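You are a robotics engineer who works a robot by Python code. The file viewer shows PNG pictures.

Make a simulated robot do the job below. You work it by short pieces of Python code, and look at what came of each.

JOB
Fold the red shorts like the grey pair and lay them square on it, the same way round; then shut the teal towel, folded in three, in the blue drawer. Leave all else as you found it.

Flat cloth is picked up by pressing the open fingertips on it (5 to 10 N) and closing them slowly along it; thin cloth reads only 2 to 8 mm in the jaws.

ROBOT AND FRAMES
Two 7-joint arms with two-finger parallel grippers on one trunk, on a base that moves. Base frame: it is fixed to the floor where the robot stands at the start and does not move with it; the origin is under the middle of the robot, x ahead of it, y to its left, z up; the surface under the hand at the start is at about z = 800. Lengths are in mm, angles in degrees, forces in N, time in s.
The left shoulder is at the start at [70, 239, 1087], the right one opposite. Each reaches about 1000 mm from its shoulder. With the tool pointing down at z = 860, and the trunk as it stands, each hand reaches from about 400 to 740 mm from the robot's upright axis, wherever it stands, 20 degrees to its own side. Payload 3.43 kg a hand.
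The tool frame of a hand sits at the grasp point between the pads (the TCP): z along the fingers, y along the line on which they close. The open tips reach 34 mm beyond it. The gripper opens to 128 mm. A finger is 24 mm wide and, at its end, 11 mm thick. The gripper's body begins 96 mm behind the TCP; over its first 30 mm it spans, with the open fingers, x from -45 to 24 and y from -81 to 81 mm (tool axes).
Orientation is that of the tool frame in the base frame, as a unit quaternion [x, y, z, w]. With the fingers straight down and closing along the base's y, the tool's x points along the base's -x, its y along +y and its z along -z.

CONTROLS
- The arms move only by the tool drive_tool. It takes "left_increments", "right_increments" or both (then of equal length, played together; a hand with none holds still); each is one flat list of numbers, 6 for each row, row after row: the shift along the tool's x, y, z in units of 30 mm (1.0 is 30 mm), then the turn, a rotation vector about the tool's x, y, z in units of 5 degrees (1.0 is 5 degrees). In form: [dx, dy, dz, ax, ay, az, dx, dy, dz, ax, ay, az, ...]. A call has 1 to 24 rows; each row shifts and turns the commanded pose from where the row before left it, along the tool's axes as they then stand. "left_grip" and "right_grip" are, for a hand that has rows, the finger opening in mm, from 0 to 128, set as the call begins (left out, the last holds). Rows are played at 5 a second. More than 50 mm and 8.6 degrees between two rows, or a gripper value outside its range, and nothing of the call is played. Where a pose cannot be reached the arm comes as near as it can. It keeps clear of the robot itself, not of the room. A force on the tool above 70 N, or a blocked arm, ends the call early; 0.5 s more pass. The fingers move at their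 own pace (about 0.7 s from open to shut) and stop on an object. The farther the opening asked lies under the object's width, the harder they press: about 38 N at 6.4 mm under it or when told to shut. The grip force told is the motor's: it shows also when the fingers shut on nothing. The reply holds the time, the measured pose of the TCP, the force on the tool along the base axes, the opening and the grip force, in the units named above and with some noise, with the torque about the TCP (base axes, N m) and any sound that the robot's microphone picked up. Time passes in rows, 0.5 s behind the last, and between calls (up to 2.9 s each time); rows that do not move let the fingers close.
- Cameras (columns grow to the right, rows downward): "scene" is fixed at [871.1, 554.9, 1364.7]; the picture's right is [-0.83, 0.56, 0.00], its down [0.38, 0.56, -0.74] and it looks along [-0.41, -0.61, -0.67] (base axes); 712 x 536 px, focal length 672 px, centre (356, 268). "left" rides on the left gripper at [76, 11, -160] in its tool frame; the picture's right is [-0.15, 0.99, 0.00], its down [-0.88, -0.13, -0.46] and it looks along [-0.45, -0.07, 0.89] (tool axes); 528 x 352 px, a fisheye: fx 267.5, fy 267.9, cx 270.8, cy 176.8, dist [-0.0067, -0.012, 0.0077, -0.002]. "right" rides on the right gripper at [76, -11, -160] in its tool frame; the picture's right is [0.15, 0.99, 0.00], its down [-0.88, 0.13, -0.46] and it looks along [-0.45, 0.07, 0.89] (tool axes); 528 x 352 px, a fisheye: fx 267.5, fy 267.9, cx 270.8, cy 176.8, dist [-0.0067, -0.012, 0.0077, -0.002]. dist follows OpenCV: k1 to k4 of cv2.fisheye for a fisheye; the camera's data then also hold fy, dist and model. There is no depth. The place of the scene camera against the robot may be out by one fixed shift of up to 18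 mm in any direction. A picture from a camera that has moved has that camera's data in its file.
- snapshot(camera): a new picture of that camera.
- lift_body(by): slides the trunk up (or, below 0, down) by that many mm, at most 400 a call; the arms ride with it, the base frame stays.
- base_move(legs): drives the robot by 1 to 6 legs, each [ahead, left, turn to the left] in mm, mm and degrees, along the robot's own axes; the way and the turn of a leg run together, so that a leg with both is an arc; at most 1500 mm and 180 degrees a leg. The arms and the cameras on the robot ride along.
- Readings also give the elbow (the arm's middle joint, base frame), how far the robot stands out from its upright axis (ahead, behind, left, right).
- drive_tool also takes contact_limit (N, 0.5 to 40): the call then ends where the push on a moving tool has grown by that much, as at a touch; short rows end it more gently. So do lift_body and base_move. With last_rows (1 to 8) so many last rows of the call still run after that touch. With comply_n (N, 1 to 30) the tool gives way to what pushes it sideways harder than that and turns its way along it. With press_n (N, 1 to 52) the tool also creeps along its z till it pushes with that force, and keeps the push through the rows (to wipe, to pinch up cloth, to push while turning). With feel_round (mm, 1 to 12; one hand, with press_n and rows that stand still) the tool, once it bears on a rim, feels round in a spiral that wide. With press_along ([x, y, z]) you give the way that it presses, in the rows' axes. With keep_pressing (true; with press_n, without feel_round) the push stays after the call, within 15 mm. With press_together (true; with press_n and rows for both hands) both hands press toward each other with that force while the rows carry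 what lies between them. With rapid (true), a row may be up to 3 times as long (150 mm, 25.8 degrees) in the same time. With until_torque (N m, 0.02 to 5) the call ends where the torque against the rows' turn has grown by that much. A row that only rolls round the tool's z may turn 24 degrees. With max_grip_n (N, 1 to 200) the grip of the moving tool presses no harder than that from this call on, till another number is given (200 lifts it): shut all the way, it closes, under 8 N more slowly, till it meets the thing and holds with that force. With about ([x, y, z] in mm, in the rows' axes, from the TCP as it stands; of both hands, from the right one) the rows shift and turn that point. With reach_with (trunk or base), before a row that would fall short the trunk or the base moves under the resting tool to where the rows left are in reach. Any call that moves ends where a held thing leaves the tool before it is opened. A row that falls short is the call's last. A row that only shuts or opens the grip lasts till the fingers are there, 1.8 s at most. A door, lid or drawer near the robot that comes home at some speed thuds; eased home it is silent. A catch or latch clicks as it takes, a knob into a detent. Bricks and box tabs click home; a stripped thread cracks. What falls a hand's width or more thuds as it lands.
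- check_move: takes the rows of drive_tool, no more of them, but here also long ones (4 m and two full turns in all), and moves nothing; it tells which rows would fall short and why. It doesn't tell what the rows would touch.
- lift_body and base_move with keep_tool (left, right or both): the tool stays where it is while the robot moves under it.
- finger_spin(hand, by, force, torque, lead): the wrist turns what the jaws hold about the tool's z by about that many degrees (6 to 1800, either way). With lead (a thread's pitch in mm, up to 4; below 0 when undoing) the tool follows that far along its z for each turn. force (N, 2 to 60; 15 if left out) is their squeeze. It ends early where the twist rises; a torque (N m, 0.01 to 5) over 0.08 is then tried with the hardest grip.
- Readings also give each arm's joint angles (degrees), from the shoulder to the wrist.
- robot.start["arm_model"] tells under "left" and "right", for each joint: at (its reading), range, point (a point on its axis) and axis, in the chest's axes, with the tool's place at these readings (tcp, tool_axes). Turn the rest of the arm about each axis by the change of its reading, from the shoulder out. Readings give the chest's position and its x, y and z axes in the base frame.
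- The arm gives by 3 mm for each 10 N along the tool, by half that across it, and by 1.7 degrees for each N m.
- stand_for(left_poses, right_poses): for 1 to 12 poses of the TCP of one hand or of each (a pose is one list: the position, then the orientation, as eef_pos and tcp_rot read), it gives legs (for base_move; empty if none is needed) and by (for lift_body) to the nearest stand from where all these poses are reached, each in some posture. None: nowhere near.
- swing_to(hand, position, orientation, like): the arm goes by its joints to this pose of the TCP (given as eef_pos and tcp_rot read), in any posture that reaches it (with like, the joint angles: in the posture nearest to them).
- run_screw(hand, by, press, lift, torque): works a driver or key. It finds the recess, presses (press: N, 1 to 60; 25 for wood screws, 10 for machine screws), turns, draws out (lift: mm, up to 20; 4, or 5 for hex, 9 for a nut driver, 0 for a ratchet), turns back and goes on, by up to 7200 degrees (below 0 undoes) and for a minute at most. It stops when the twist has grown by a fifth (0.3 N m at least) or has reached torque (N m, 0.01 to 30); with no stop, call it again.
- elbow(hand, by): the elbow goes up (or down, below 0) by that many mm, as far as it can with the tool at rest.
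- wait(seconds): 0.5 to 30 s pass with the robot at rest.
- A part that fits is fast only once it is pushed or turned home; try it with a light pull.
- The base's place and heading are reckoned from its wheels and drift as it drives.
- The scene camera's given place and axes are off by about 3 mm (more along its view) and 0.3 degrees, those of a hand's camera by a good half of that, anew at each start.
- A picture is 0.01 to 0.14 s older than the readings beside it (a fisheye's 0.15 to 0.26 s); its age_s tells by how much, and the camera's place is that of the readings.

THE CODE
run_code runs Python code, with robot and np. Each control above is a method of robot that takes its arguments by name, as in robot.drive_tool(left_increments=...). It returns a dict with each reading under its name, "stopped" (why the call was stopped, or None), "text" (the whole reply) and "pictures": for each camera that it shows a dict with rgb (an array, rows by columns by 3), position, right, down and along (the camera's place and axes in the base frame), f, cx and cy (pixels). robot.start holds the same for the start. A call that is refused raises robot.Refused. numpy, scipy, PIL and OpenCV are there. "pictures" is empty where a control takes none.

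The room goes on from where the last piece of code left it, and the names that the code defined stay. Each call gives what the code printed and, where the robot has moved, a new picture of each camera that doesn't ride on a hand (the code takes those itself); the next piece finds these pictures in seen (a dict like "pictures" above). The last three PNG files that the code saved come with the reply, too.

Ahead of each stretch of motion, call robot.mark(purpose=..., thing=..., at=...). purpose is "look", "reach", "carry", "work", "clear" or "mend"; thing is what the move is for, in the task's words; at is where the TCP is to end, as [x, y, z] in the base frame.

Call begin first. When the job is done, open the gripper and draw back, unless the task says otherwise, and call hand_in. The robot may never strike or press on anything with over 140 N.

Request:
begin()

```text
The code runs in /workdir/runs/start0.
time: 0.0
left_eef_pos: [537.8, 358.8, 938.5]
left_tcp_rot: [-0.001, 1.0, 0.0, 0.0]
left_force: [0.0, 0.0, 0.0]
left_wrist_torque: [0.0, 0.0, 0.0]
left_gripper_width: 128.1
left_grip_force: 0.0
left_joint angles: [98.5, 61.2, -86.7, 112.2, 97.8, -98.2, 51.8]
left_elbow: [302.0, 599.0, 1124.0]
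right_eef_pos: [507.8, -121.4, 968.8]
right_tcp_rot: [0.0, 1.0, -0.001, -0.001]
right_force: [0.0, 0.0, 0.0]
right_wrist_torque: [0.0, 0.0, 0.0]
right_gripper_width: 128.1
right_grip_force: 0.1
right_joint angles: [101.0, 33.8, -84.3, 116.5, -76.6, 96.4, -96.0]
right_elbow: [437.0, -451.0, 1162.0]
trunk travel left (down, up): [-567.0, 373.0]
robot x, y, heading: [2.2, -1.1, -0.1]
stands out: [590.0, 300.0, 680.0, 520.0]
chest position: [4.3, 0.9, 1086.9]
chest axes: [[1.0, 0.0, -0.0039], [0.0, 1.0, -0.0008], [0.0039, 0.0008, 1.0]]
at 0 s; pictures: scene
```

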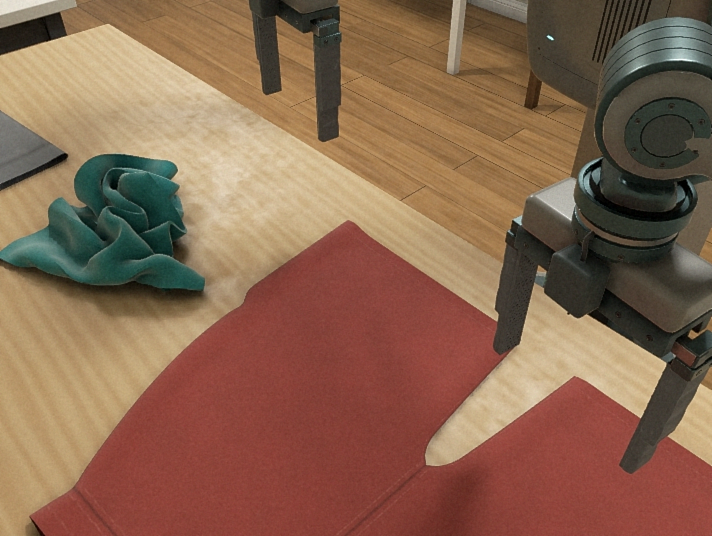

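```python
from PIL import Image
import cv2
print(robot.start.keys())
def save(p,name,scale=1):
    im=Image.fromarray(p['rgb'])
    if scale!=1: im=im.resize((int(im.width*scale),int(im.height*scale)),Image.LANCZOS)
    im.save(name)
r=robot.snapshot(camera='left'); pl=r['pictures']['left']
r=robot.snapshot(camera='right'); pr=r['pictures']['right']
ps=robot.start['pictures']['scene']
for p in (pl,pr,ps): print({k:v for k,v in p.items() if k!='rgb'})
save(pl,'l.png',2);save(pr,'r.png',2);save(ps,'s.png',2)
print(robot.start['arm_model'])
print([x for x in dir(robot) if not x.startswith('_')])
```

```text
dict_keys(['stopped', 'text', 'time', 'left_eef_pos', 'left_tcp_rot', 'left_force', 'left_wrist_torque', 'left_gripper_width', 'left_grip_force', 'left_joint angles', 'left_elbow', 'right_eef_pos', 'right_tcp_rot', 'right_force', 'right_wrist_torque', 'right_gripper_width', 'right_grip_force', 'right_joint angles', 'right_elbow', 'trunk travel left (down, up)', 'robot x, y, heading', 'stands out', 'chest position', 'chest axes', 'pictures', 'arm_model'])
{'position': array([ 461.7,  370.3, 1098.2]), 'right': array([ 0.1455,  0.9893, -0.0011]), 'down': array([ 0.881 , -0.1291,  0.4553]), 'along': array([ 0.4503, -0.0672, -0.8904]), 'f': 267.5, 'cx': 270.8, 'cy': 176.8, 'fy': 267.9, 'dist': array([-0.0067, -0.012 ,  0.0077, -0.002 ]), 'model': 'fisheye', 'age_s': 0.214}
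{'position': array([ 433.3, -132. , 1128.6]), 'right': array([-0.1455,  0.9893, -0.0017]), 'down': array([0.8815, 0.1305, 0.4538]), 'along': array([ 0.4491,  0.0646, -0.8911]), 'f': 267.5, 'cx': 270.8, 'cy': 176.8, 'fy': 267.9, 'dist': array([-0.0067, -0.012 ,  0.0077, -0.002 ]), 'model': 'fisheye', 'age_s': 0.224}
{'position': array([ 871.1,  554.9, 1364.7]), 'right': array([-0.8302,  0.5574,  0.    ]), 'down': array([ 0.375 ,  0.5584, -0.74  ]), 'along': array([-0.4125, -0.6143, -0.6726]), 'f': 671.7, 'cx': 356.0, 'cy': 268.0, 'age_s': 0.112}
{'left': {'at': [98.53, 61.16, -86.75, 112.23, 97.78, -98.24, 51.82], 'range': [[-66.0, 170.0], [-23.0, 147.0], [-147.0, 147.0], [2.0, 144.0], [-164.0, 164.0], [-115.0, 115.0], [-172.0, 172.0]], 'point': [[65.7, 162.4, 0.8], [65.7, 238.5, 0.8], [127.0, 351.1, 10.4], [297.9, 598.0, 38.8], [388.8, 534.8, 59.1], [528.8, 356.9, 92.7], [529.1, 357.0, 37.7]], 'axis': [[0.0, -1.0, -0.0008], [-0.1523, -0.0008, 0.9883], [-0.4767, -0.8759, -0.0742], [0.2011, -0.0265, -0.9792], [-0.6117, 0.7774, -0.1467], [-0.7853, -0.6191, -0.0063], [-0.007, -0.0012, 1.0]], 'slides': [False, False, False, False, False, False, False], 'tcp': [530.4, 357.2, -143.3], 'tool_axes': [[-1.0, -0.0011, -0.0071], [-0.0012, 1.0, 0.0012], [0.007, 0.0012, -1.0]]}, 'right': {'at': [101.01, 33.77, -84.27, 116.49, -76.58, 96.42, -96.04], 'range': [[-66.0, 170.0], [-23.0, 147.0], [-147.0, 147.0], [2.0, 144.0], [-164.0, 164.0], [-115.0, 115.0], [-172.0, 172.0]], 'point': [[65.7, -164.2, 0.5], [65.7, -240.4, 0.4], [170.5, -311.8, 21.2], [432.1, -451.6, 76.3], [474.8, -349.3, 96.2], [498.7, -123.2, 121.9], [499.0, -123.1, 66.9]], 'axis': [[0.0, -1.0, -0.0008], [0.1948, 0.0008, -0.9809], [0.8154, -0.556, 0.1614], [-0.2482, -0.0838, 0.9651], [0.1044, 0.9881, 0.1126], [-0.9944, 0.1058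, -0.006], [0.006, 0.0002, -1.0]], 'slides': [False, False, False, False, False, False, False], 'tcp': [500.1, -123.1, -114.1], 'tool_axes': [[-1.0, 0.0006, -0.006], [0.0006, 1.0, 0.0002], [0.006, 0.0002, -1.0]]}}
['Refused', 'start']
at 0 s; pictures: l.png, r.png, s.png
```

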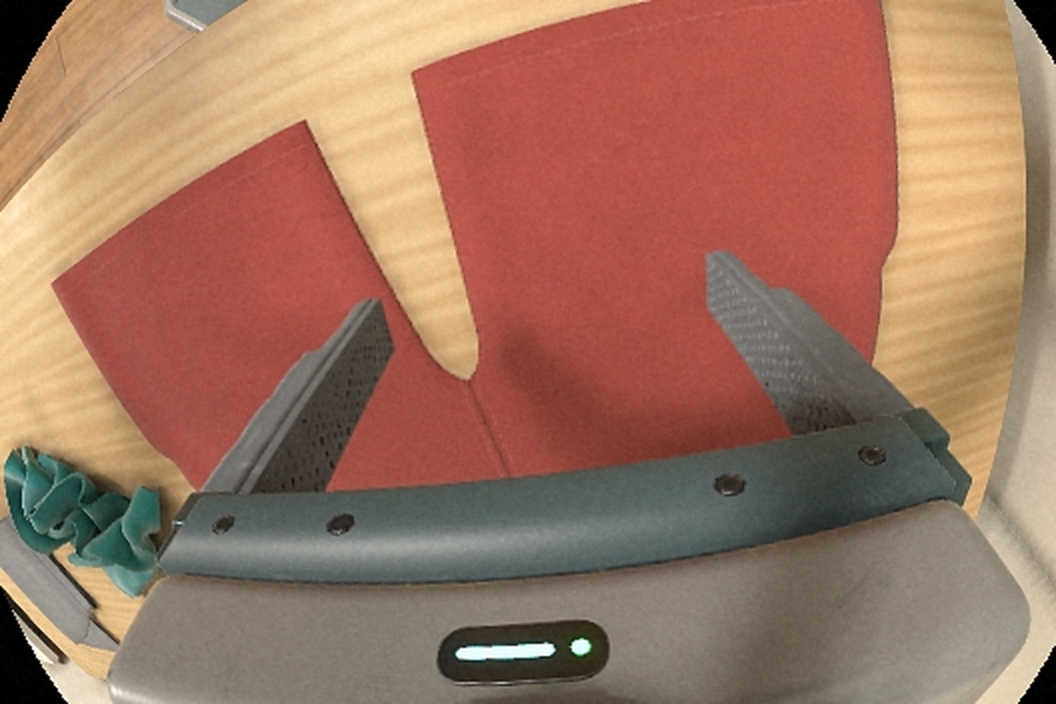

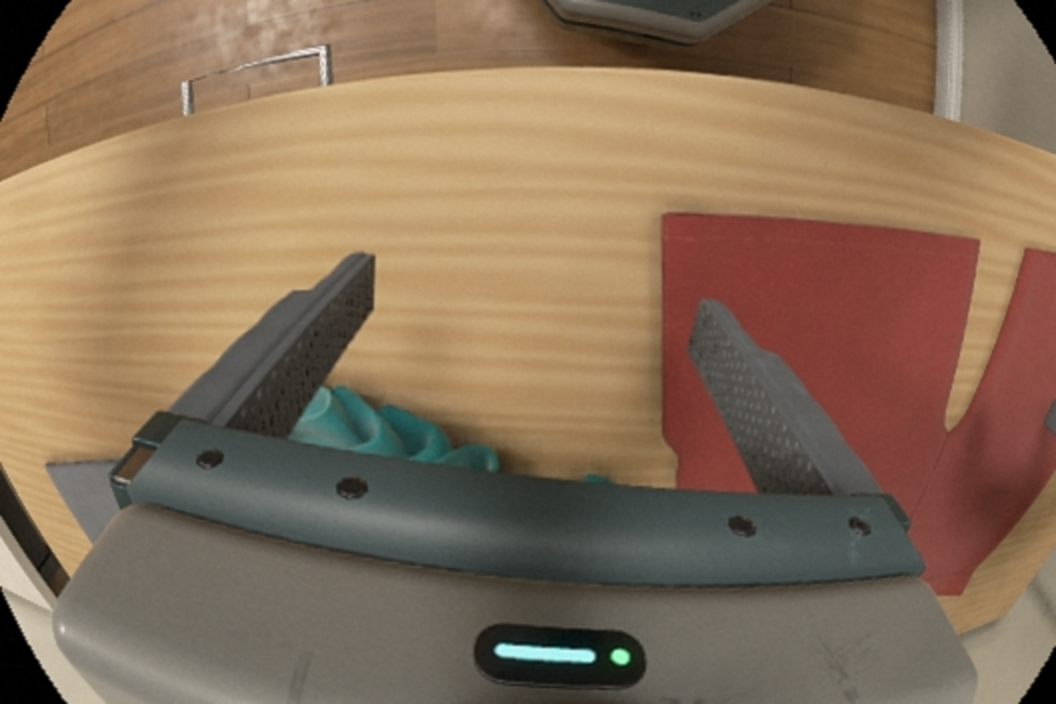

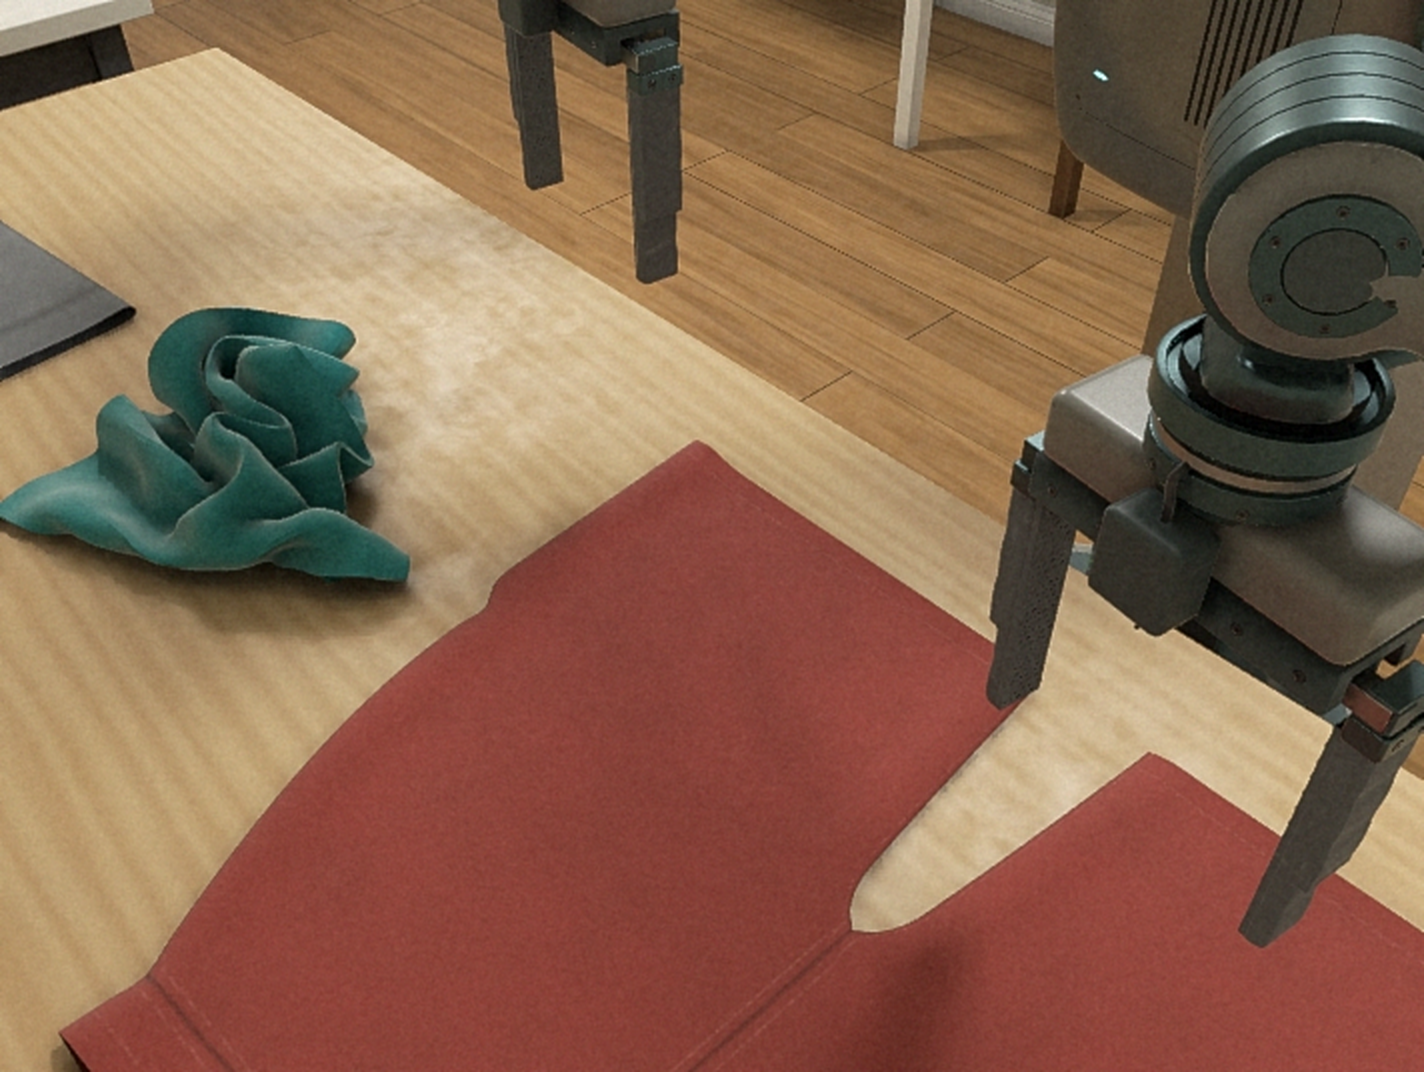

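```python
from PIL import ImageDraw
def project(p,P):
    P=np.asarray(P,float); d=P-p['position']
    x=d@p['right']; y=d@p['down']; z=d@p['along']
    if p.get('model')=='fisheye':
        r=np.hypot(x,y); th=np.arctan2(r,z); k=p['dist']
        thd=th*(1+k[0]*th**2+k[1]*th**4+k[2]*th**6+k[3]*th**8)
        s=thd/np.maximum(r,1e-9)
        u=p['f']*x*s+p['cx']; v=p['fy']*y*s+p['cy']
        bad=th>1.45
    else:
        u=p['f']*x/z+p['cx']; v=p['f']*y/z+p['cy']; bad=z<=1
    u=np.where(bad,-1e4,u); v=np.where(bad,-1e4,v)
    return np.stack([u,v],-1)
def ray(p,u,v):
    if p.get('model')=='fisheye':
        a=(u-p['cx'])/p['f']; b=(v-p['cy'])/p['fy']; thd=np.hypot(a,b); k=p['dist']; th=thd
        for i in range(20):
            th=thd/(1+k[0]*th**2+k[1]*th**4+k[2]*th**6+k[3]*th**8)
        s=np.sin(th)/max(thd,1e-9)
        d=a*s*p['right']+b*s*p['down']+np.cos(th)*p['along']
    else:
        d=(u-p['cx'])/p['f']*p['right']+(v-p['cy'])/p['f']*p['down']+p['along']
    return d/np.linalg.norm(d)
def back(p,u,v,z=800):
    d=ray(p,u,v); t=(z-p['position'][2])/d[2]; return p['position']+t*d
def tri(obs):
    A=np.zeros((3,3));b=np.zeros(3)
    for p,u,v in obs:
        d=ray(p,u,v);M=np.eye(3)-np.outer(d,d);A+=M;b+=M@p['position']
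    X=np.linalg.solve(A,b)
    return X,[np.round(project(p,X)-[u,v],1) for p,u,v in obs]
def ortho(p,xr=(250,1100),yr=(-900,750),z=800,s=0.8,grid=100,name=None):
    # picture: up = +x, left = +y
    H=int((xr[1]-xr[0])*s);W=int((yr[1]-yr[0])*s)
    X=xr[1]-(np.arange(H)+.5)/s;Y=yr[1]-(np.arange(W)+.5)/s
    P=np.stack(np.broadcast_arrays(X[:,None],Y[None,:],np.array(float(z))),-1)
    uv=project(p,P).astype(np.float32)
    im=cv2.remap(p['rgb'],uv[...,0],uv[...,1],cv2.INTER_CUBIC)
    im=Image.fromarray(im)
    if grid:
        d=ImageDraw.Draw(im,'RGBA')
        for x in range(int(np.ceil(xr[0]/grid))*grid,int(xr[1])+1,grid):
            v=(xr[1]-x)*s; d.line([(0,v),(W,v)],fill=(255,255,255,70)); d.text((2,v),str(x),fill=(0,0,255,255))
        for y in range(int(np.ceil(yr[0]/grid))*grid,int(yr[1])+1,grid):
            u=(yr[1]-y)*s; d.line([(u,0),(u,H)],fill=(255,255,255,70)); d.text((u+2,2),str(y),fill=(0,0,255,255))
    if name: im.save(name)
    return im
ortho(ps,name='os.png');ortho(pl,name='ol.png');ortho(pr,name='or.png')
```

```text
at 0 s; pictures: os.png, ol.png, or.png
```

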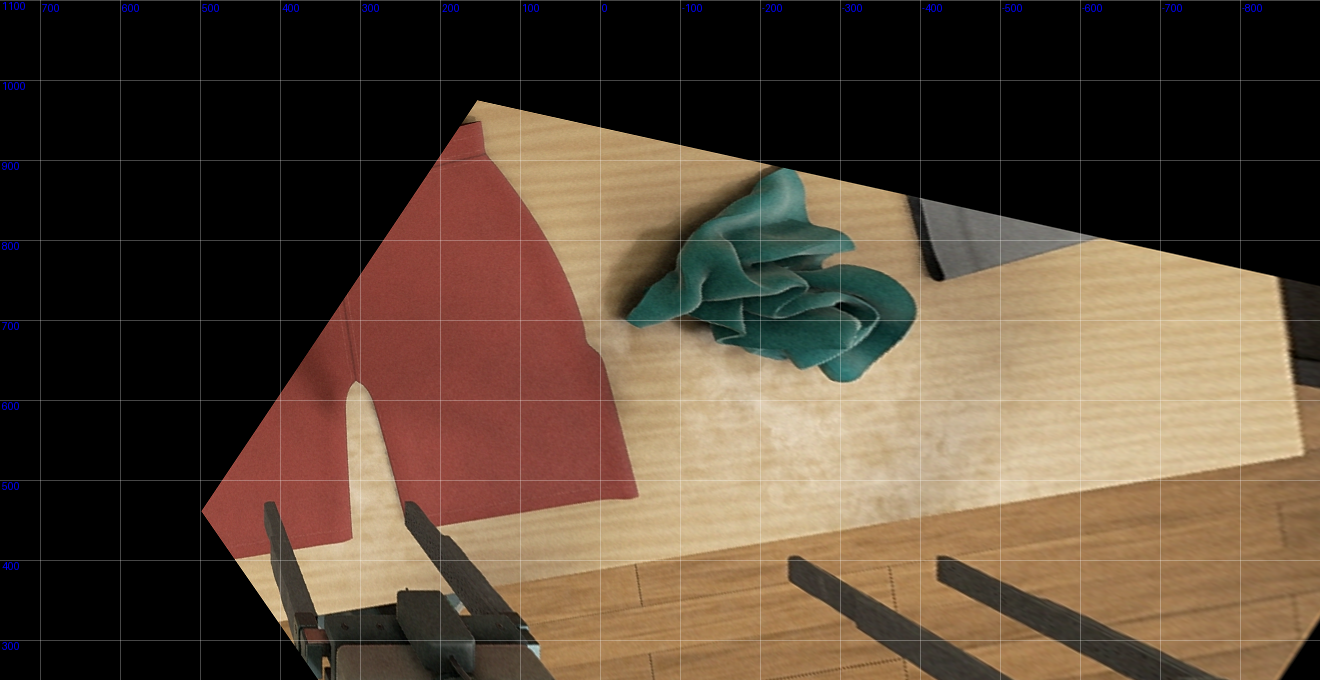

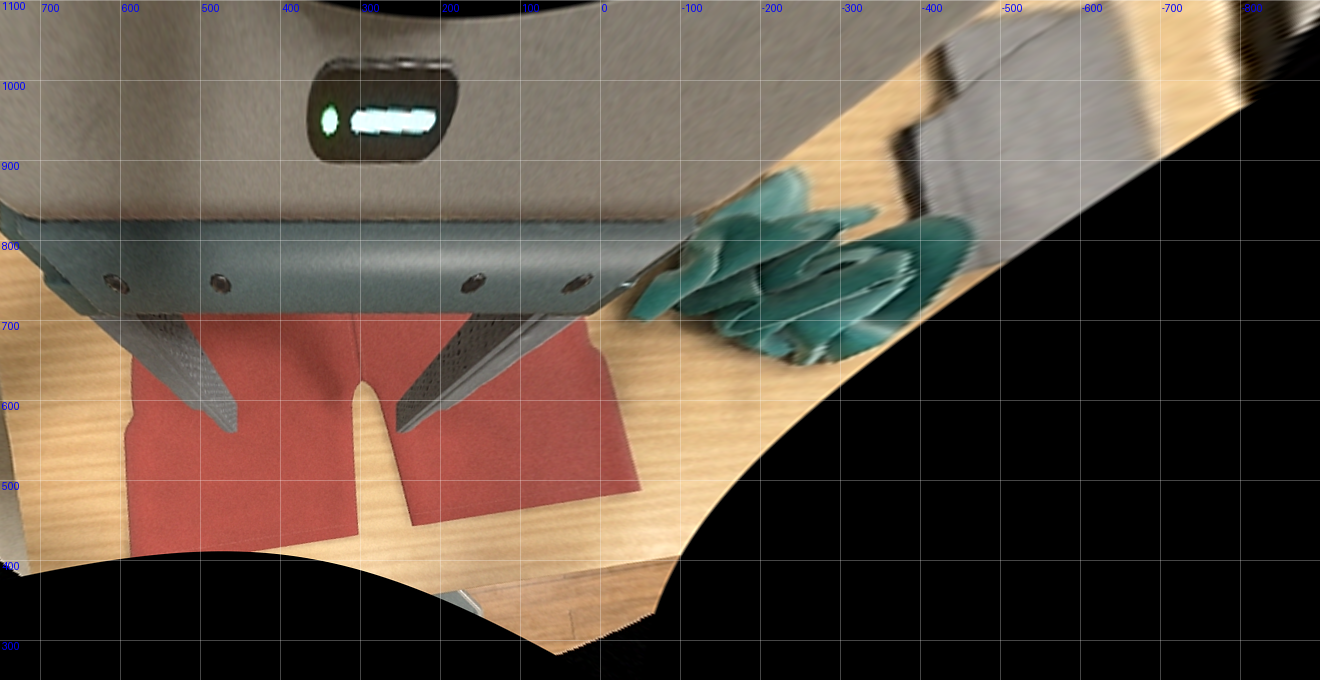

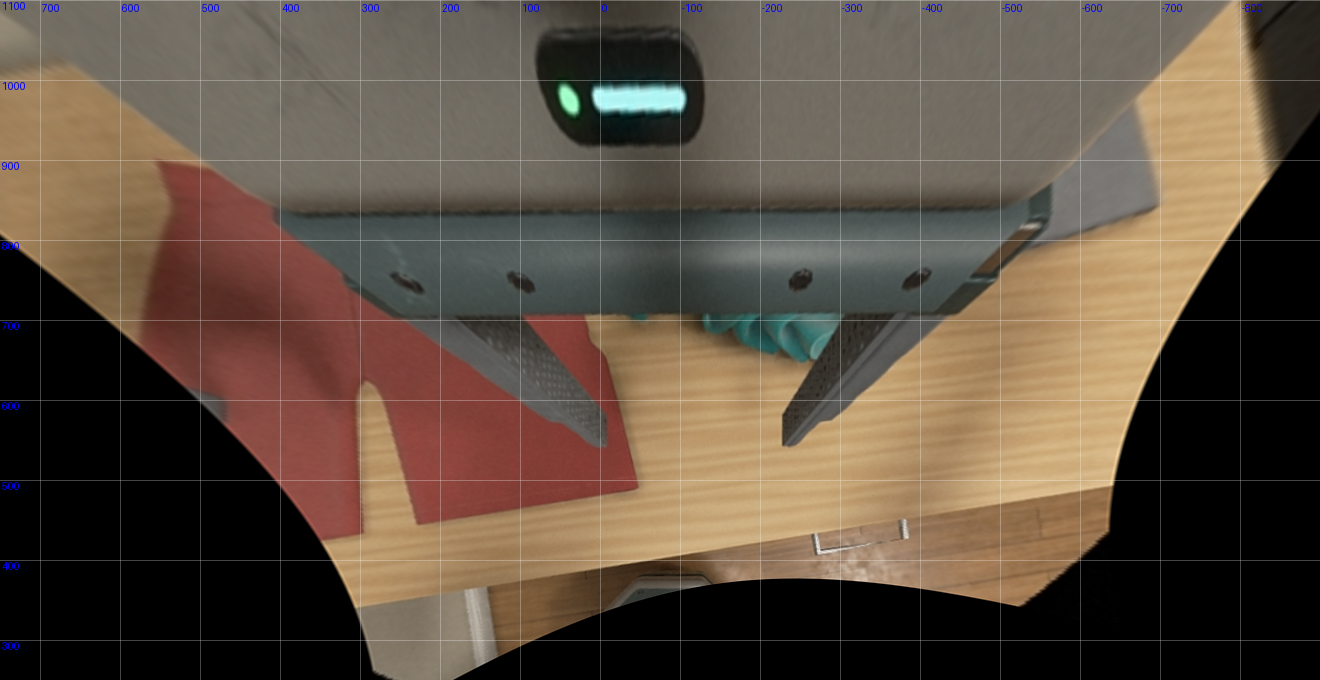

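```python
from scipy.spatial.transform import Rotation as Rot, Slerp
from scipy.interpolate import CubicSpline, PchipInterpolator
np.set_printoptions(precision=1,suppress=True,linewidth=160)
R0=Rot.from_quat([0,1,0,0])
def ori(yaw=0,pitch=0,roll=0):
    return Rot.from_euler('z',yaw,degrees=True)*Rot.from_euler('y',-pitch,degrees=True)*Rot.from_euler('x',roll,degrees=True)*R0
S=dict(robot.start)
def upd(r,show=True):
    for k,v in r.items():
        if k!='pictures': S[k]=v
    if show: status(r)
    return r
def ypr(R):
    e=(R*R0.inv()).as_euler('ZYX',degrees=True); return np.array([e[0],-e[1],e[2]])
def status(r=None):
    r=r or S
    print('t',r.get('time'),'stopped',r.get('stopped'),'base',S['robot x, y, heading'],'chest z',S['chest position'][2])
    for h in('left','right'):
        print(' ',h,np.array(S[h+'_eef_pos']),'ypr',ypr(Rot.from_quat(S[h+'_tcp_rot'])),'F',np.array(S[h+'_force']),'w',S[h+'_gripper_width'],'g',S[h+'_grip_force'],'q',np.round(S[h+'_joint angles']).astype(int))
    t=r.get('text','')
    for line in t.split('\n'):
        if not any(line.startswith(k) for k in('time','left_','right_','trunk tr','robot x','stands','chest')) and line.strip(): print('  >',line)
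def cur(h): return np.array(S[h+'_eef_pos'],float),Rot.from_quat(S[h+'_tcp_rot'])
def rows_from(start,poses):
    p,R=start; out=[]
    for q,Q in poses:
        out+=list(R.inv().apply(np.asarray(q,float)-p)/30)+list(np.degrees((R.inv()*Q).as_rotvec())/5)
        p,R=np.asarray(q,float),Q
    return [float(x) for x in out]
def ease(t,a=0.25):
    # trapezoid velocity profile
    t=np.asarray(t,float); v=1/(1-a)
    return np.where(t<a,v*t*t/(2*a),np.where(t>1-a,1-v*(1-t)**2/(2*a),v*(t-a/2)))
def path(start,wps,n=None,step=38,astep=6.5,a=0.2):
    P=np.array([start[0]]+[np.asarray(w[0],float) for w in wps]); Rs=Rot.concatenate([start[1]]+[w[1] for w in wps])
    seg=np.maximum(np.maximum(np.linalg.norm(np.diff(P,axis=0),axis=1)/step,np.degrees((Rs[:-1].inv()*Rs[1:]).magnitude())/astep),1e-3)
    s=np.r_[0,np.cumsum(seg)]
    need=int(np.ceil(s[-1]/(1-a)))
    if n is None: n=max(need,1)
    ss=np.clip(ease(np.arange(1,n+1)/n,a)*s[-1],0,s[-1])
    f=PchipInterpolator(s,P,axis=0); sl=Slerp(s,Rs)
    return [(f(x),sl(x)) for x in ss]
def plan(left=None,right=None,n=None,**kw):
    W={h:w for h,w in(('left',left),('right',right)) if w}
    if n is None: n=max(len(path(cur(h),w,**kw)) for h,w in W.items())
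    return {h:path(cur(h),w,n=n,**kw) for h,w in W.items()}
def play(PP,lg=None,rg=None,show=True,**kw):
    n=len(next(iter(PP.values()))); k=int(np.ceil(n/24)); edges=np.linspace(0,n,k+1).round().astype(int)
    for i in range(k):
        a,b=edges[i],edges[i+1]; args={}
        for h,poses in PP.items():
            st=cur(h) if a==0 else poses[a-1]
            args[h+'_increments']=rows_from(st,poses[a:b])
        if lg is not None and 'left' in PP: args['left_grip']=lg
        if rg is not None and 'right' in PP: args['right_grip']=rg
        r=upd(robot.drive_tool(**args,**kw),show=False)
        if r['stopped']: break
    if show: status(r)
    return r
def move(left=None,right=None,lg=None,rg=None,n=None,step=38,astep=6.5,a=0.2,**kw):
    return play(plan(left,right,n=n,step=step,astep=astep,a=a),lg,rg,**kw)
def check(left=None,right=None):
    args={}
    for h,w in(('left',left),('right',right)):
        if w: args[h+'_increments']=rows_from(cur(h),w)
    r=robot.check_move(**args); print(r['text']); return r
def snap(c):
    r=robot.snapshot(camera=c); return r['pictures'][c]
r=check(right=[((400,-330,1010),ori(0,10)),((776,-490,1076),ori(-10,20))])
print(r.keys())
```

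```text
every row is in reach
dict_keys(['stopped', 'text', 'every row is in reach', 'pictures'])
at 0 s; pictures: scene
```

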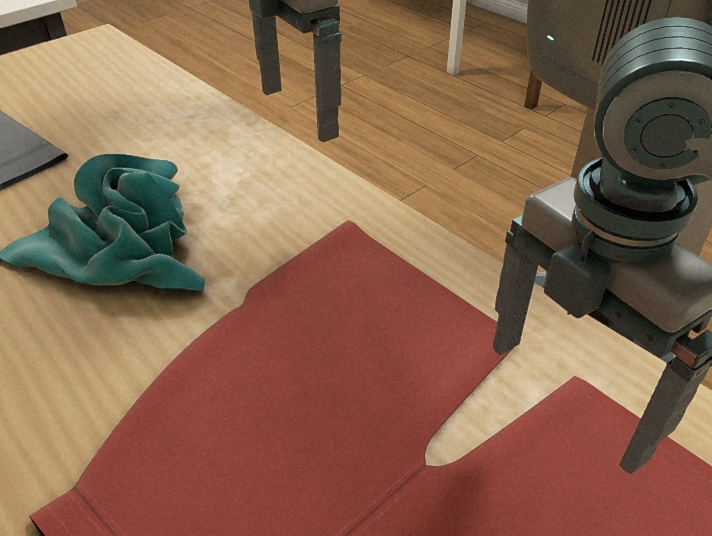

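```python
robot.mark(purpose='look',thing='blue drawer and the room under the table',at=[390,-330,1000])
move(right=[((390,-330,1000),ori(5,14))])
robot.wait(seconds=0.5)
p1=snap('right'); save(p1,'r.png',2)
```

```text
t 2.8 stopped None base [2.2, -1.1, -0.1] chest z 1086.3
  left [537.7 358.  938.7] ypr [ 0.1 -0.1  0. ] F [-0.1  0.1  0.3] w 128.1 g 0.0 q [ 98  61 -87 112  98 -98  52]
  right [ 389.  -330.9 1000.7] ypr [ 4.7 14.   0.1] F [ 0.4 -0.2 -0.3] w 128.1 g 0.0 q [ 106   73  -74  144  -75   98 -113]
  > right joints allow a turn about the tool's z of: [280.0, -60.0]
at 3 s; pictures: scene, r.png
```

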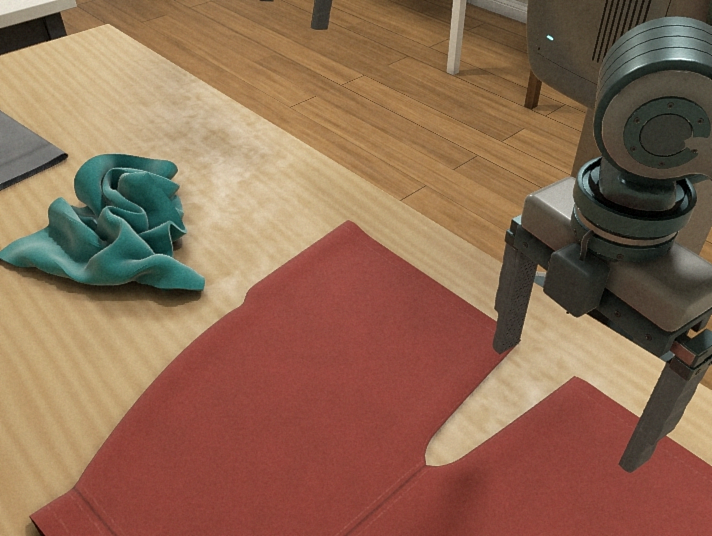

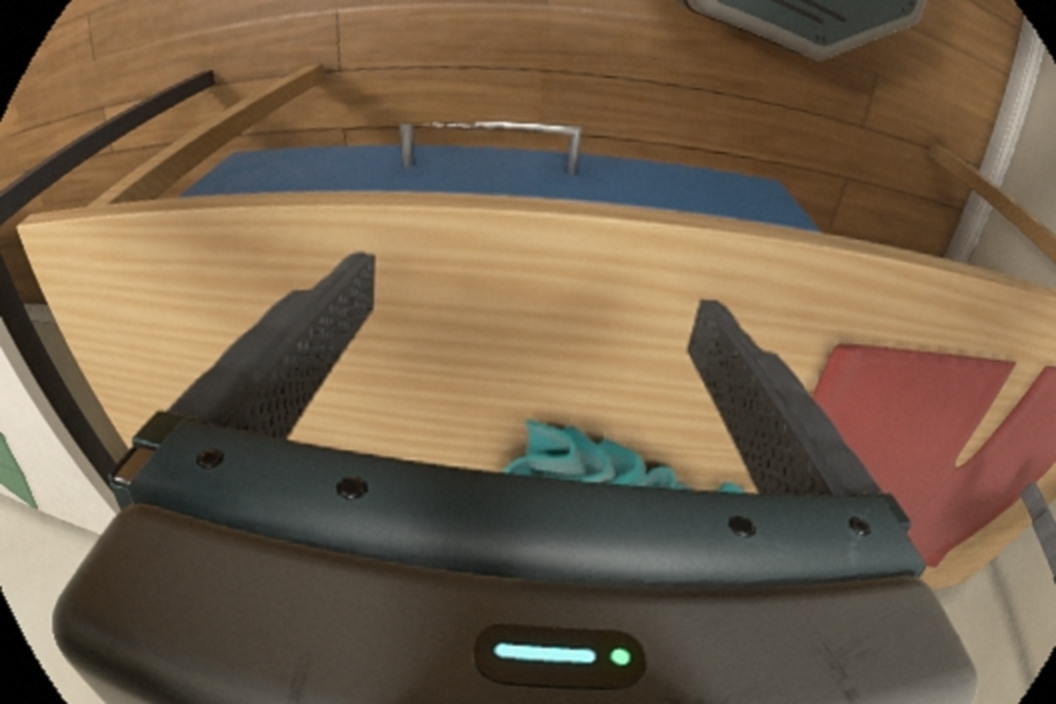

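```python
robot.mark(purpose='look',thing='grey pair',at=[810,-490,1060])
print(check(right=[((810,-490,1060),ori(-3,25))])['stopped'])
move(right=[((810,-490,1060),ori(-3,25))])
p2=snap('right'); p2=snap('right'); save(p2,'r.png',2)
ortho(p2,xr=(600,1200),yr=(-900,-50),s=1.5,name='o.png')
```

```text
every row is in reach
None
t 6.8 stopped None base [2.2, -1.1, -0.1] chest z 1086.4
  left [537.6 358.  938.8] ypr [ 0.1 -0.1  0. ] F [ 0.1 -0.2  0.2] w 128.1 g 0.0 q [ 99  61 -87 112  98 -98  52]
  right [ 810.  -488.8 1059.3] ypr [-2.6 25.  -0. ] F [ 0.4  0.2 -1.1] w 128.1 g 0.0 q [ 102   44  -79   56 -100   86 -166]
  > right joints allow a turn about the tool's z of: [340.0, 0.0]
at 7 s; pictures: scene, r.png, o.png
```

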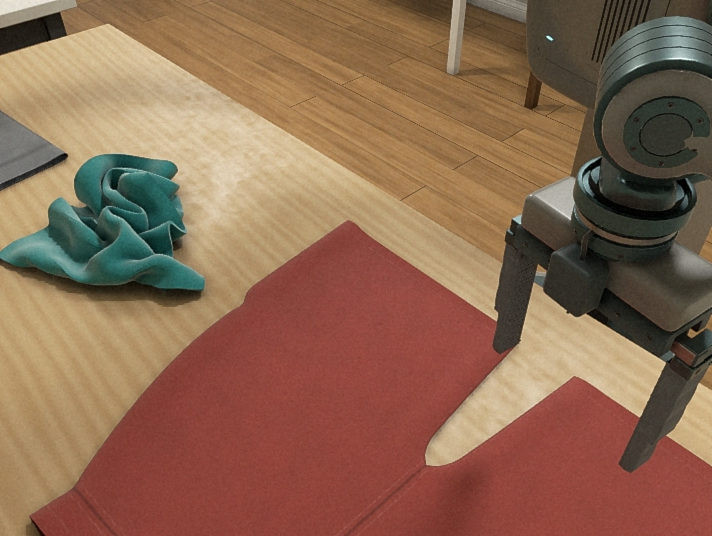

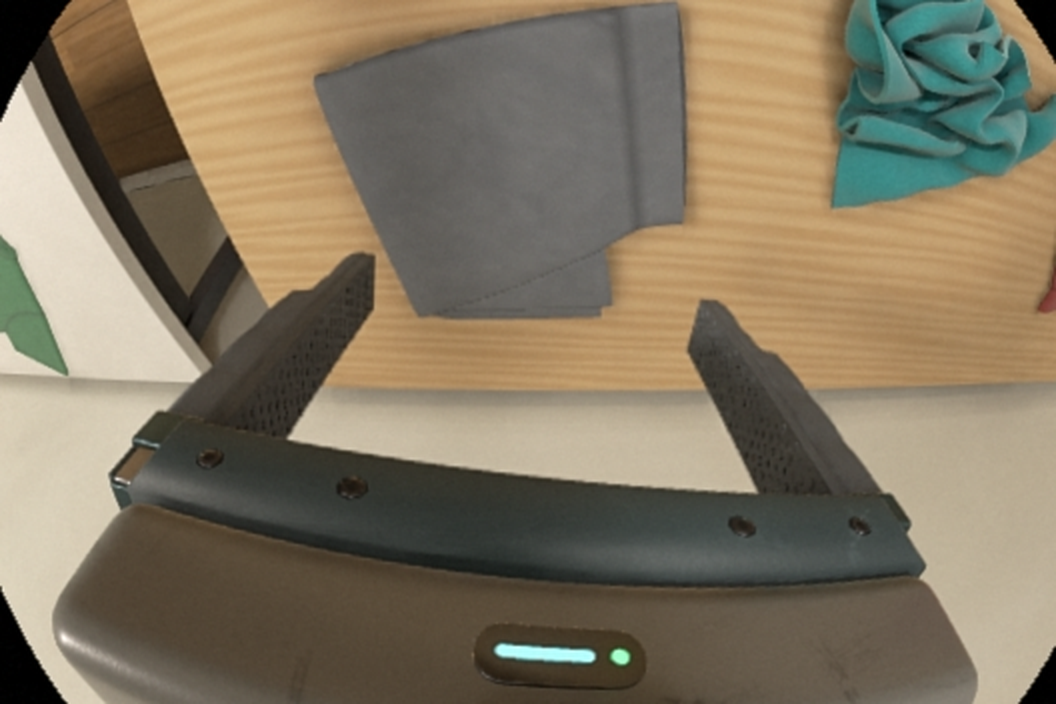

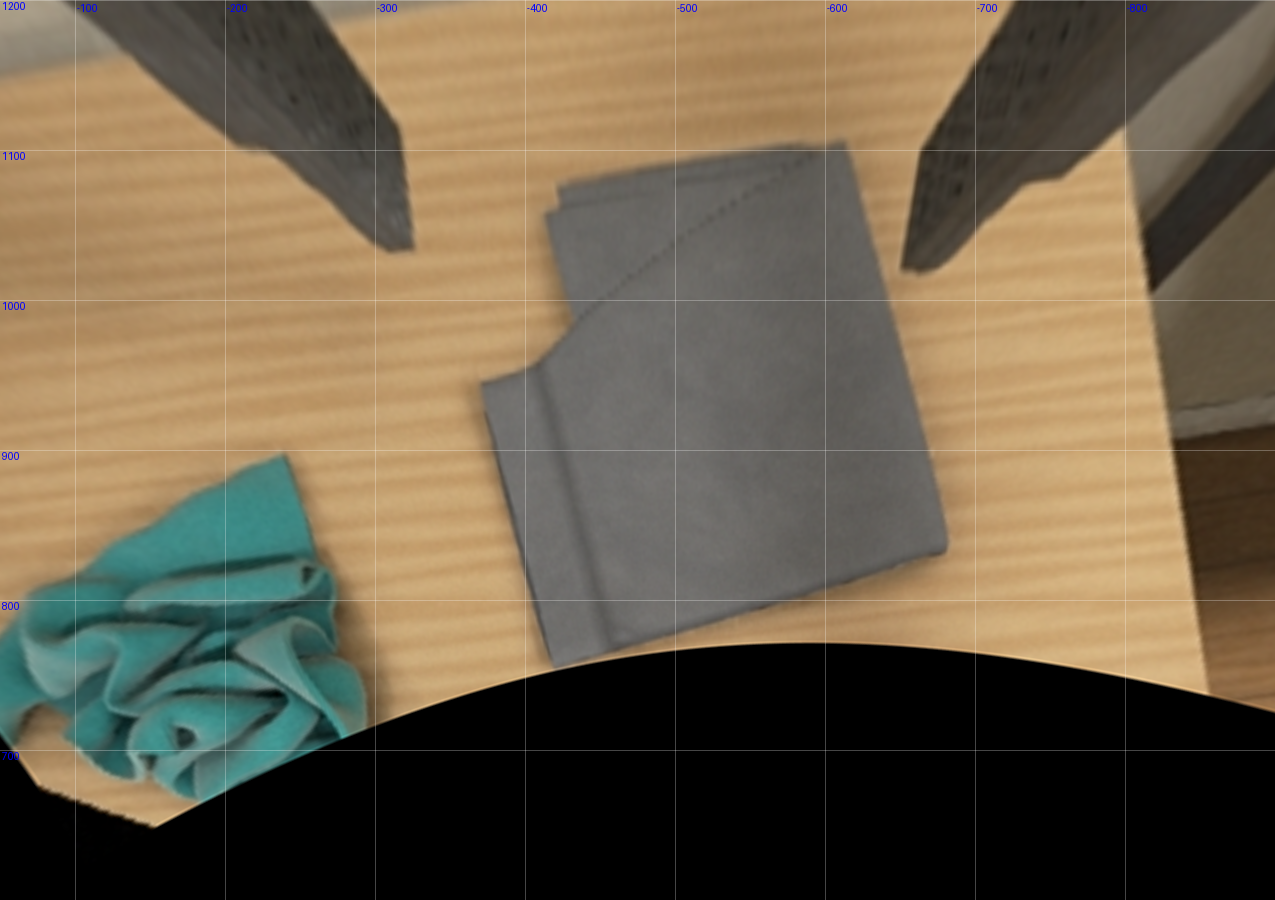

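```python
def avg(c,n=6):
    ps_=[snap(c) for i in range(n)]
    p=dict(ps_[-1]); p['rgb']=np.mean([q['rgb'].astype(float) for q in ps_],0).round().astype(np.uint8)
    p['position']=np.mean([q['position'] for q in ps_],0)
    return p
p2=avg('right',8)
def crop(p,box,scale,name,lo=None,hi=None):
    a=p['rgb'][box[1]:box[3],box[0]:box[2]].astype(float)
    if lo is not None: a=np.clip((a-lo)/(hi-lo)*255,0,255)
    im=Image.fromarray(a.astype(np.uint8)).resize(((box[2]-box[0])*scale,(box[3]-box[1])*scale),Image.BICUBIC); im.save(name); return im
crop(p2,(140,0,360,175),6,'g.png',60,150)
s1=avg('scene',6)
crop(s1,(0,90,230,310),5,'t.png')
crop(p2,(400,0,528,125),8,'t2.png')
```

```text
at 7 s; pictures: g.png, t.png, t2.png
```

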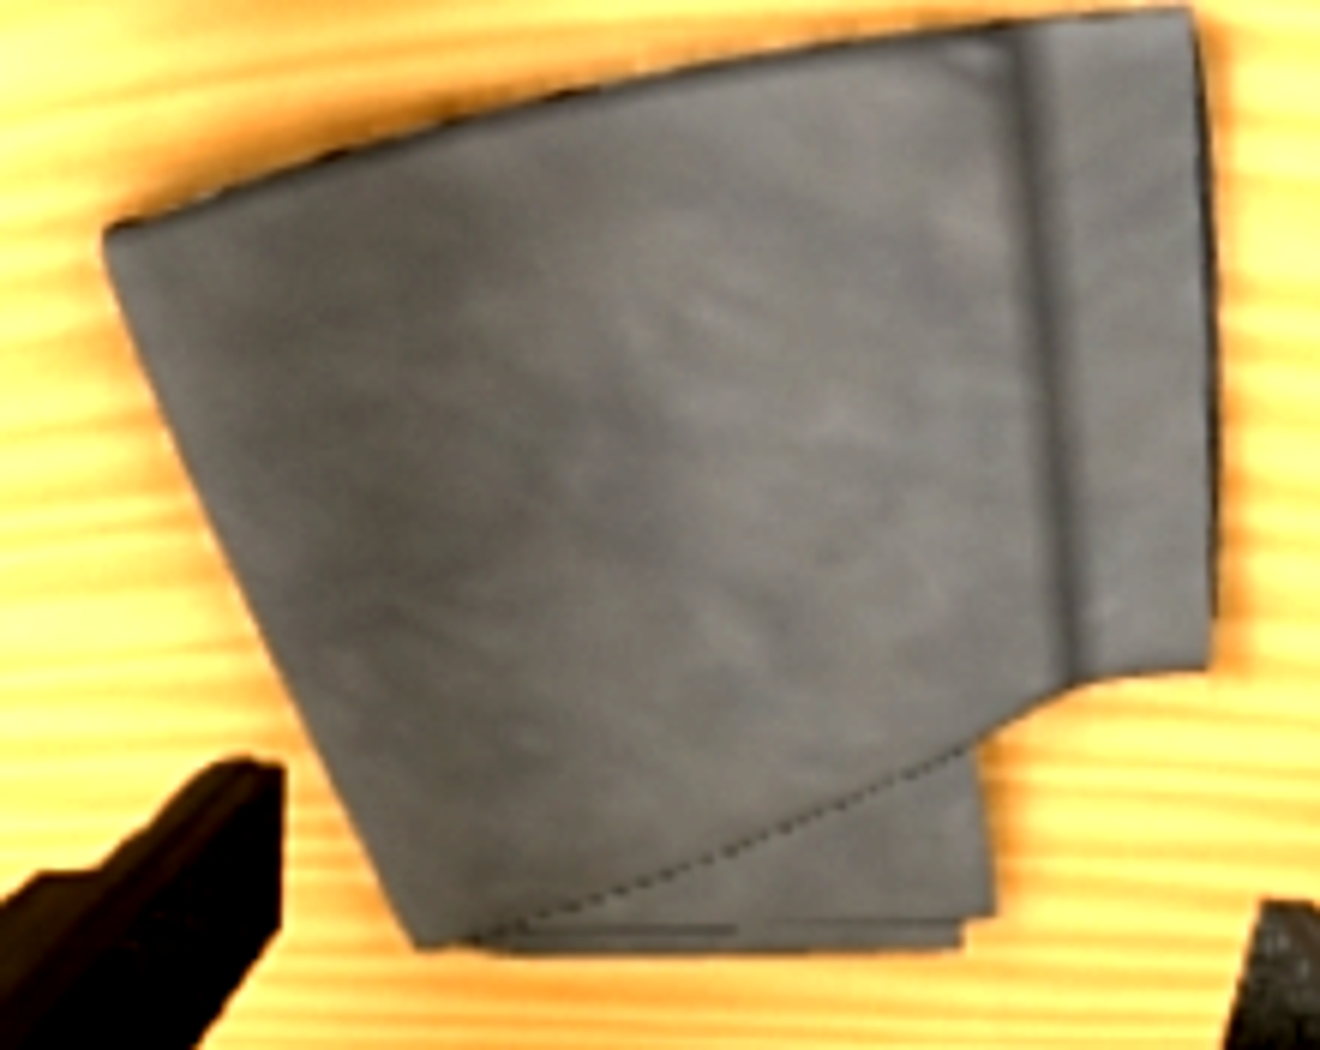

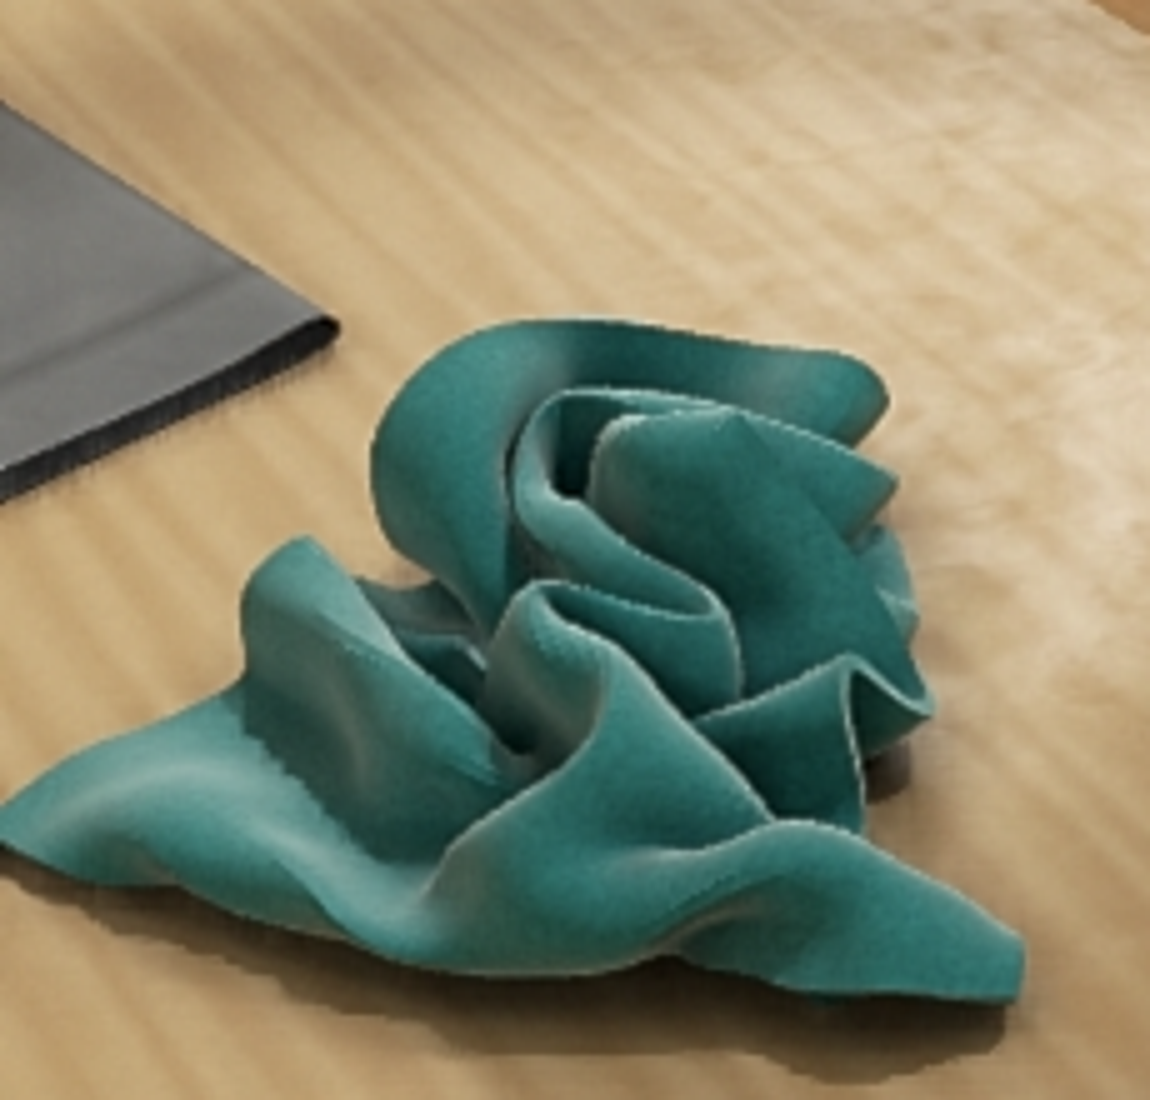

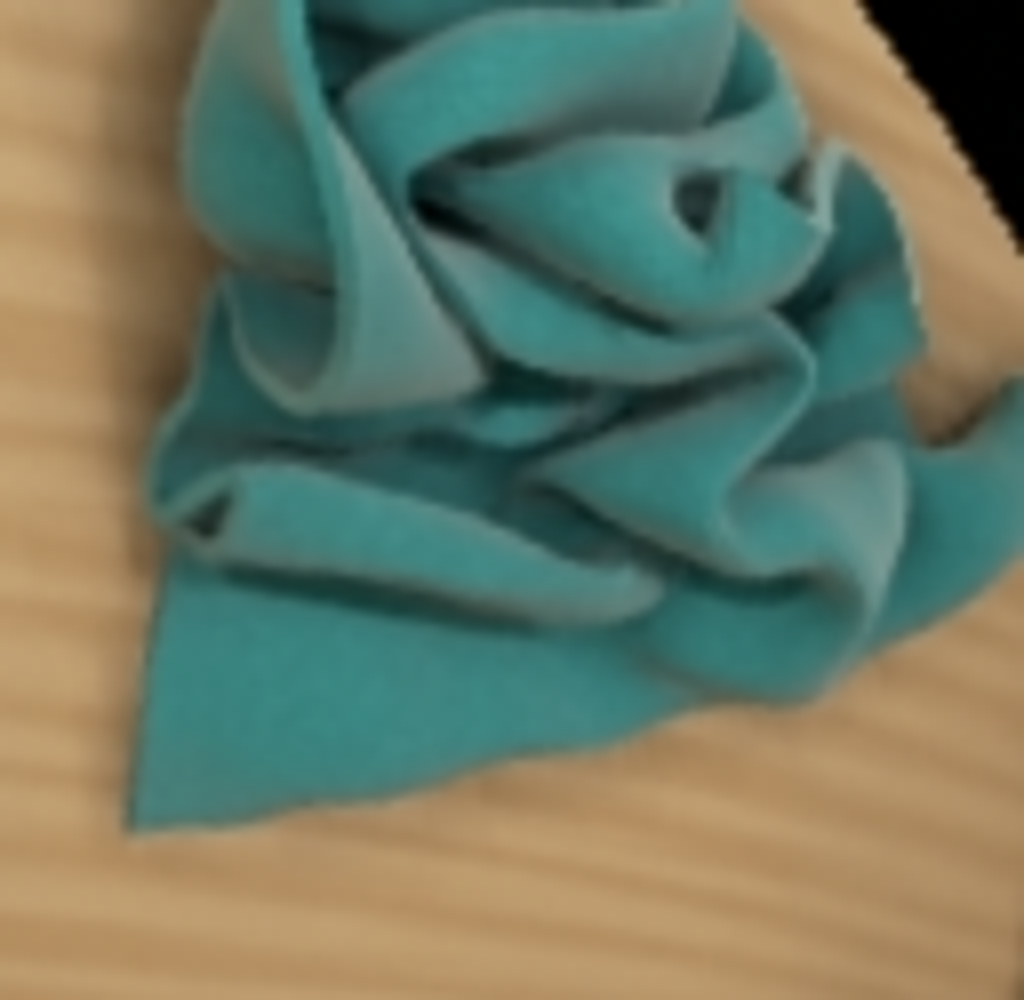

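```python
pl=avg('left',6)
U=np.array([np.cos(np.radians(9.1)),np.sin(np.radians(9.1)),0]);Wv=np.array([-U[1],U[0],0]);O=np.array([350,255,0.])
def toT(P): P=np.asarray(P,float); d=P-O; return np.array([d@U,d@Wv,P[2]])
def fromT(u,w,z): return O+u*U+w*Wv+np.array([0,0,z])
def bk(p,u,v,z,label=''):
    P=back(p,u/2-0.25,v/2-0.25,z); print(label,P,'T',toT(P)); return P
bk(p1,322,68,0,'right leg foot');bk(p1,212,76,0,'black leg foot');bk(p1,935,150,0,'left leg foot')
bk(p1,945,255,0,'skirt');bk(p1,1025,20,0,'skirt')
bk(pr,935,110,0,'skirt');bk(pr,937,10,0,'skirt')
for uv in[(690,5),(820,58),(918,22)]: bk(p1,*uv,230,'base')
for uv in[(548,2),(560,22),(690,43),(770,5)]: bk(pr,*uv,230,'base')
bk(p1,18,226,800,'table corner')
for uv in[(300,205),(600,210),(900,255)]: bk(p1,*uv,800,'edge')
for uv in[(1010,40),(1026,200),(1010,400)]: bk(pl,*uv,800,'left edge')
for uv in[(400,388),(600,390),(1000,382)]: bk(p2,*uv,800,'far edge')
h=lambda p,u,v:(p,u/2-.25,v/2-.25)
for o in ([h(p1,406,126),h(pr,187,84)],[h(p1,577,130),h(pr,325,48)]):
    X,e=tri(o);print('handle',X,toT(X),e)
def backU(p,u,v,u0):
    d=ray(p,u/2-.25,v/2-.25); t=(u0-(p['position']-O)@U)/(d@U); return toT(p['position']+t*d)
for u0 in(0,10,20): print(u0,backU(p1,233,153,u0),backU(p1,782,181,u0),backU(p1,407,165,u0),backU(p1,572,173,u0))
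crop(p1,(80,30,440,130),4,'d.png')
crop(s1,(0,440,120,536),8,'w.png')
```

```text
right leg foot [ 563.8 -822.4    0. ] T [   40.7 -1097.6     0. ]
black leg foot [  598.  -1123.2     0. ] T [   26.9 -1400.1     0. ]
left leg foot [336.  641.3   0. ] T [ 47.2 383.6   0. ]
skirt [590.5 872.3   0. ] T [335.1 571.5   0. ]
skirt [-139.1  760.5    0. ] T [-403.   576.5    0. ]
skirt [192.2 810.9   0. ] T [-67.9 573.8   0. ]
skirt [-70.8 766.8   0. ] T [-334.6  571.9    0. ]
base [ 272.  -140.9  230. ] T [-139.6 -378.6  230. ]
base [271.4 109.7 230. ] T [-100.6 -131.   230. ]
base [109.7 275.4 230. ] T [-234.    58.1  230. ]
base [ 261.8 -149.2  230. ] T [-151.  -385.2  230. ]
base [ 293.6 -125.2  230. ] T [-115.8 -366.4  230. ]
base [285.1  89.8 230. ] T [ -90.2 -152.8  230. ]
base [174.4 218.4 230. ] T [-179.2   -8.3  230. ]
table corner [ 532.3 -882.3  800. ] T [    0.1 -1151.8   800. ]
edge [ 469.9 -504.5  800. ] T [  -1.7 -768.9  800. ]
edge [ 429.1 -287.7  800. ] T [  -7.7 -548.4  800. ]
edge [388.7 -36.7 800. ] T [  -7.9 -294.1  800. ]
left edge [411.9 713.9 800. ] T [133.7 443.4 800. ]
left edge [534.4 735.7 800. ] T [258.1 445.5 800. ]
left edge [722.6 770.7 800. ] T [449.5 450.3 800. ]
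far edge [1249.9 -651.8  800. ] T [  745.1 -1037.8   800. ]
far edge [1207.  -398.7  800. ] T [ 742.9 -781.1  800. ]
far edge [1100.8  211.6  800. ] T [ 734.4 -161.6  800. ]
handle [ 427.7 -447.9  710.9] [ -34.5 -706.3  710.9] [array([ 0.2, -0.2]), array([-0.1,  0.2])]
handle [ 402.1 -309.1  712.5] [ -37.8 -565.3  712.5] [array([-0.,  0.]), array([ 0., -0.])]
0 [   0.  -911.9  667.4] [  -0.  -354.8  660.6] [   0.  -706.1  715.4] [   0.  -565.9  714.8]
10 [  10.  -931.5  639.1] [  10.  -340.8  631.9] [  10.  -713.2  690. ] [  10.  -564.7  689.4]
20 [  20.  -951.   610.8] [  20.  -326.8  603.2] [  20.  -720.4  664.5] [  20.  -563.4  663.9]
at 7 s; pictures: d.png, w.png
```

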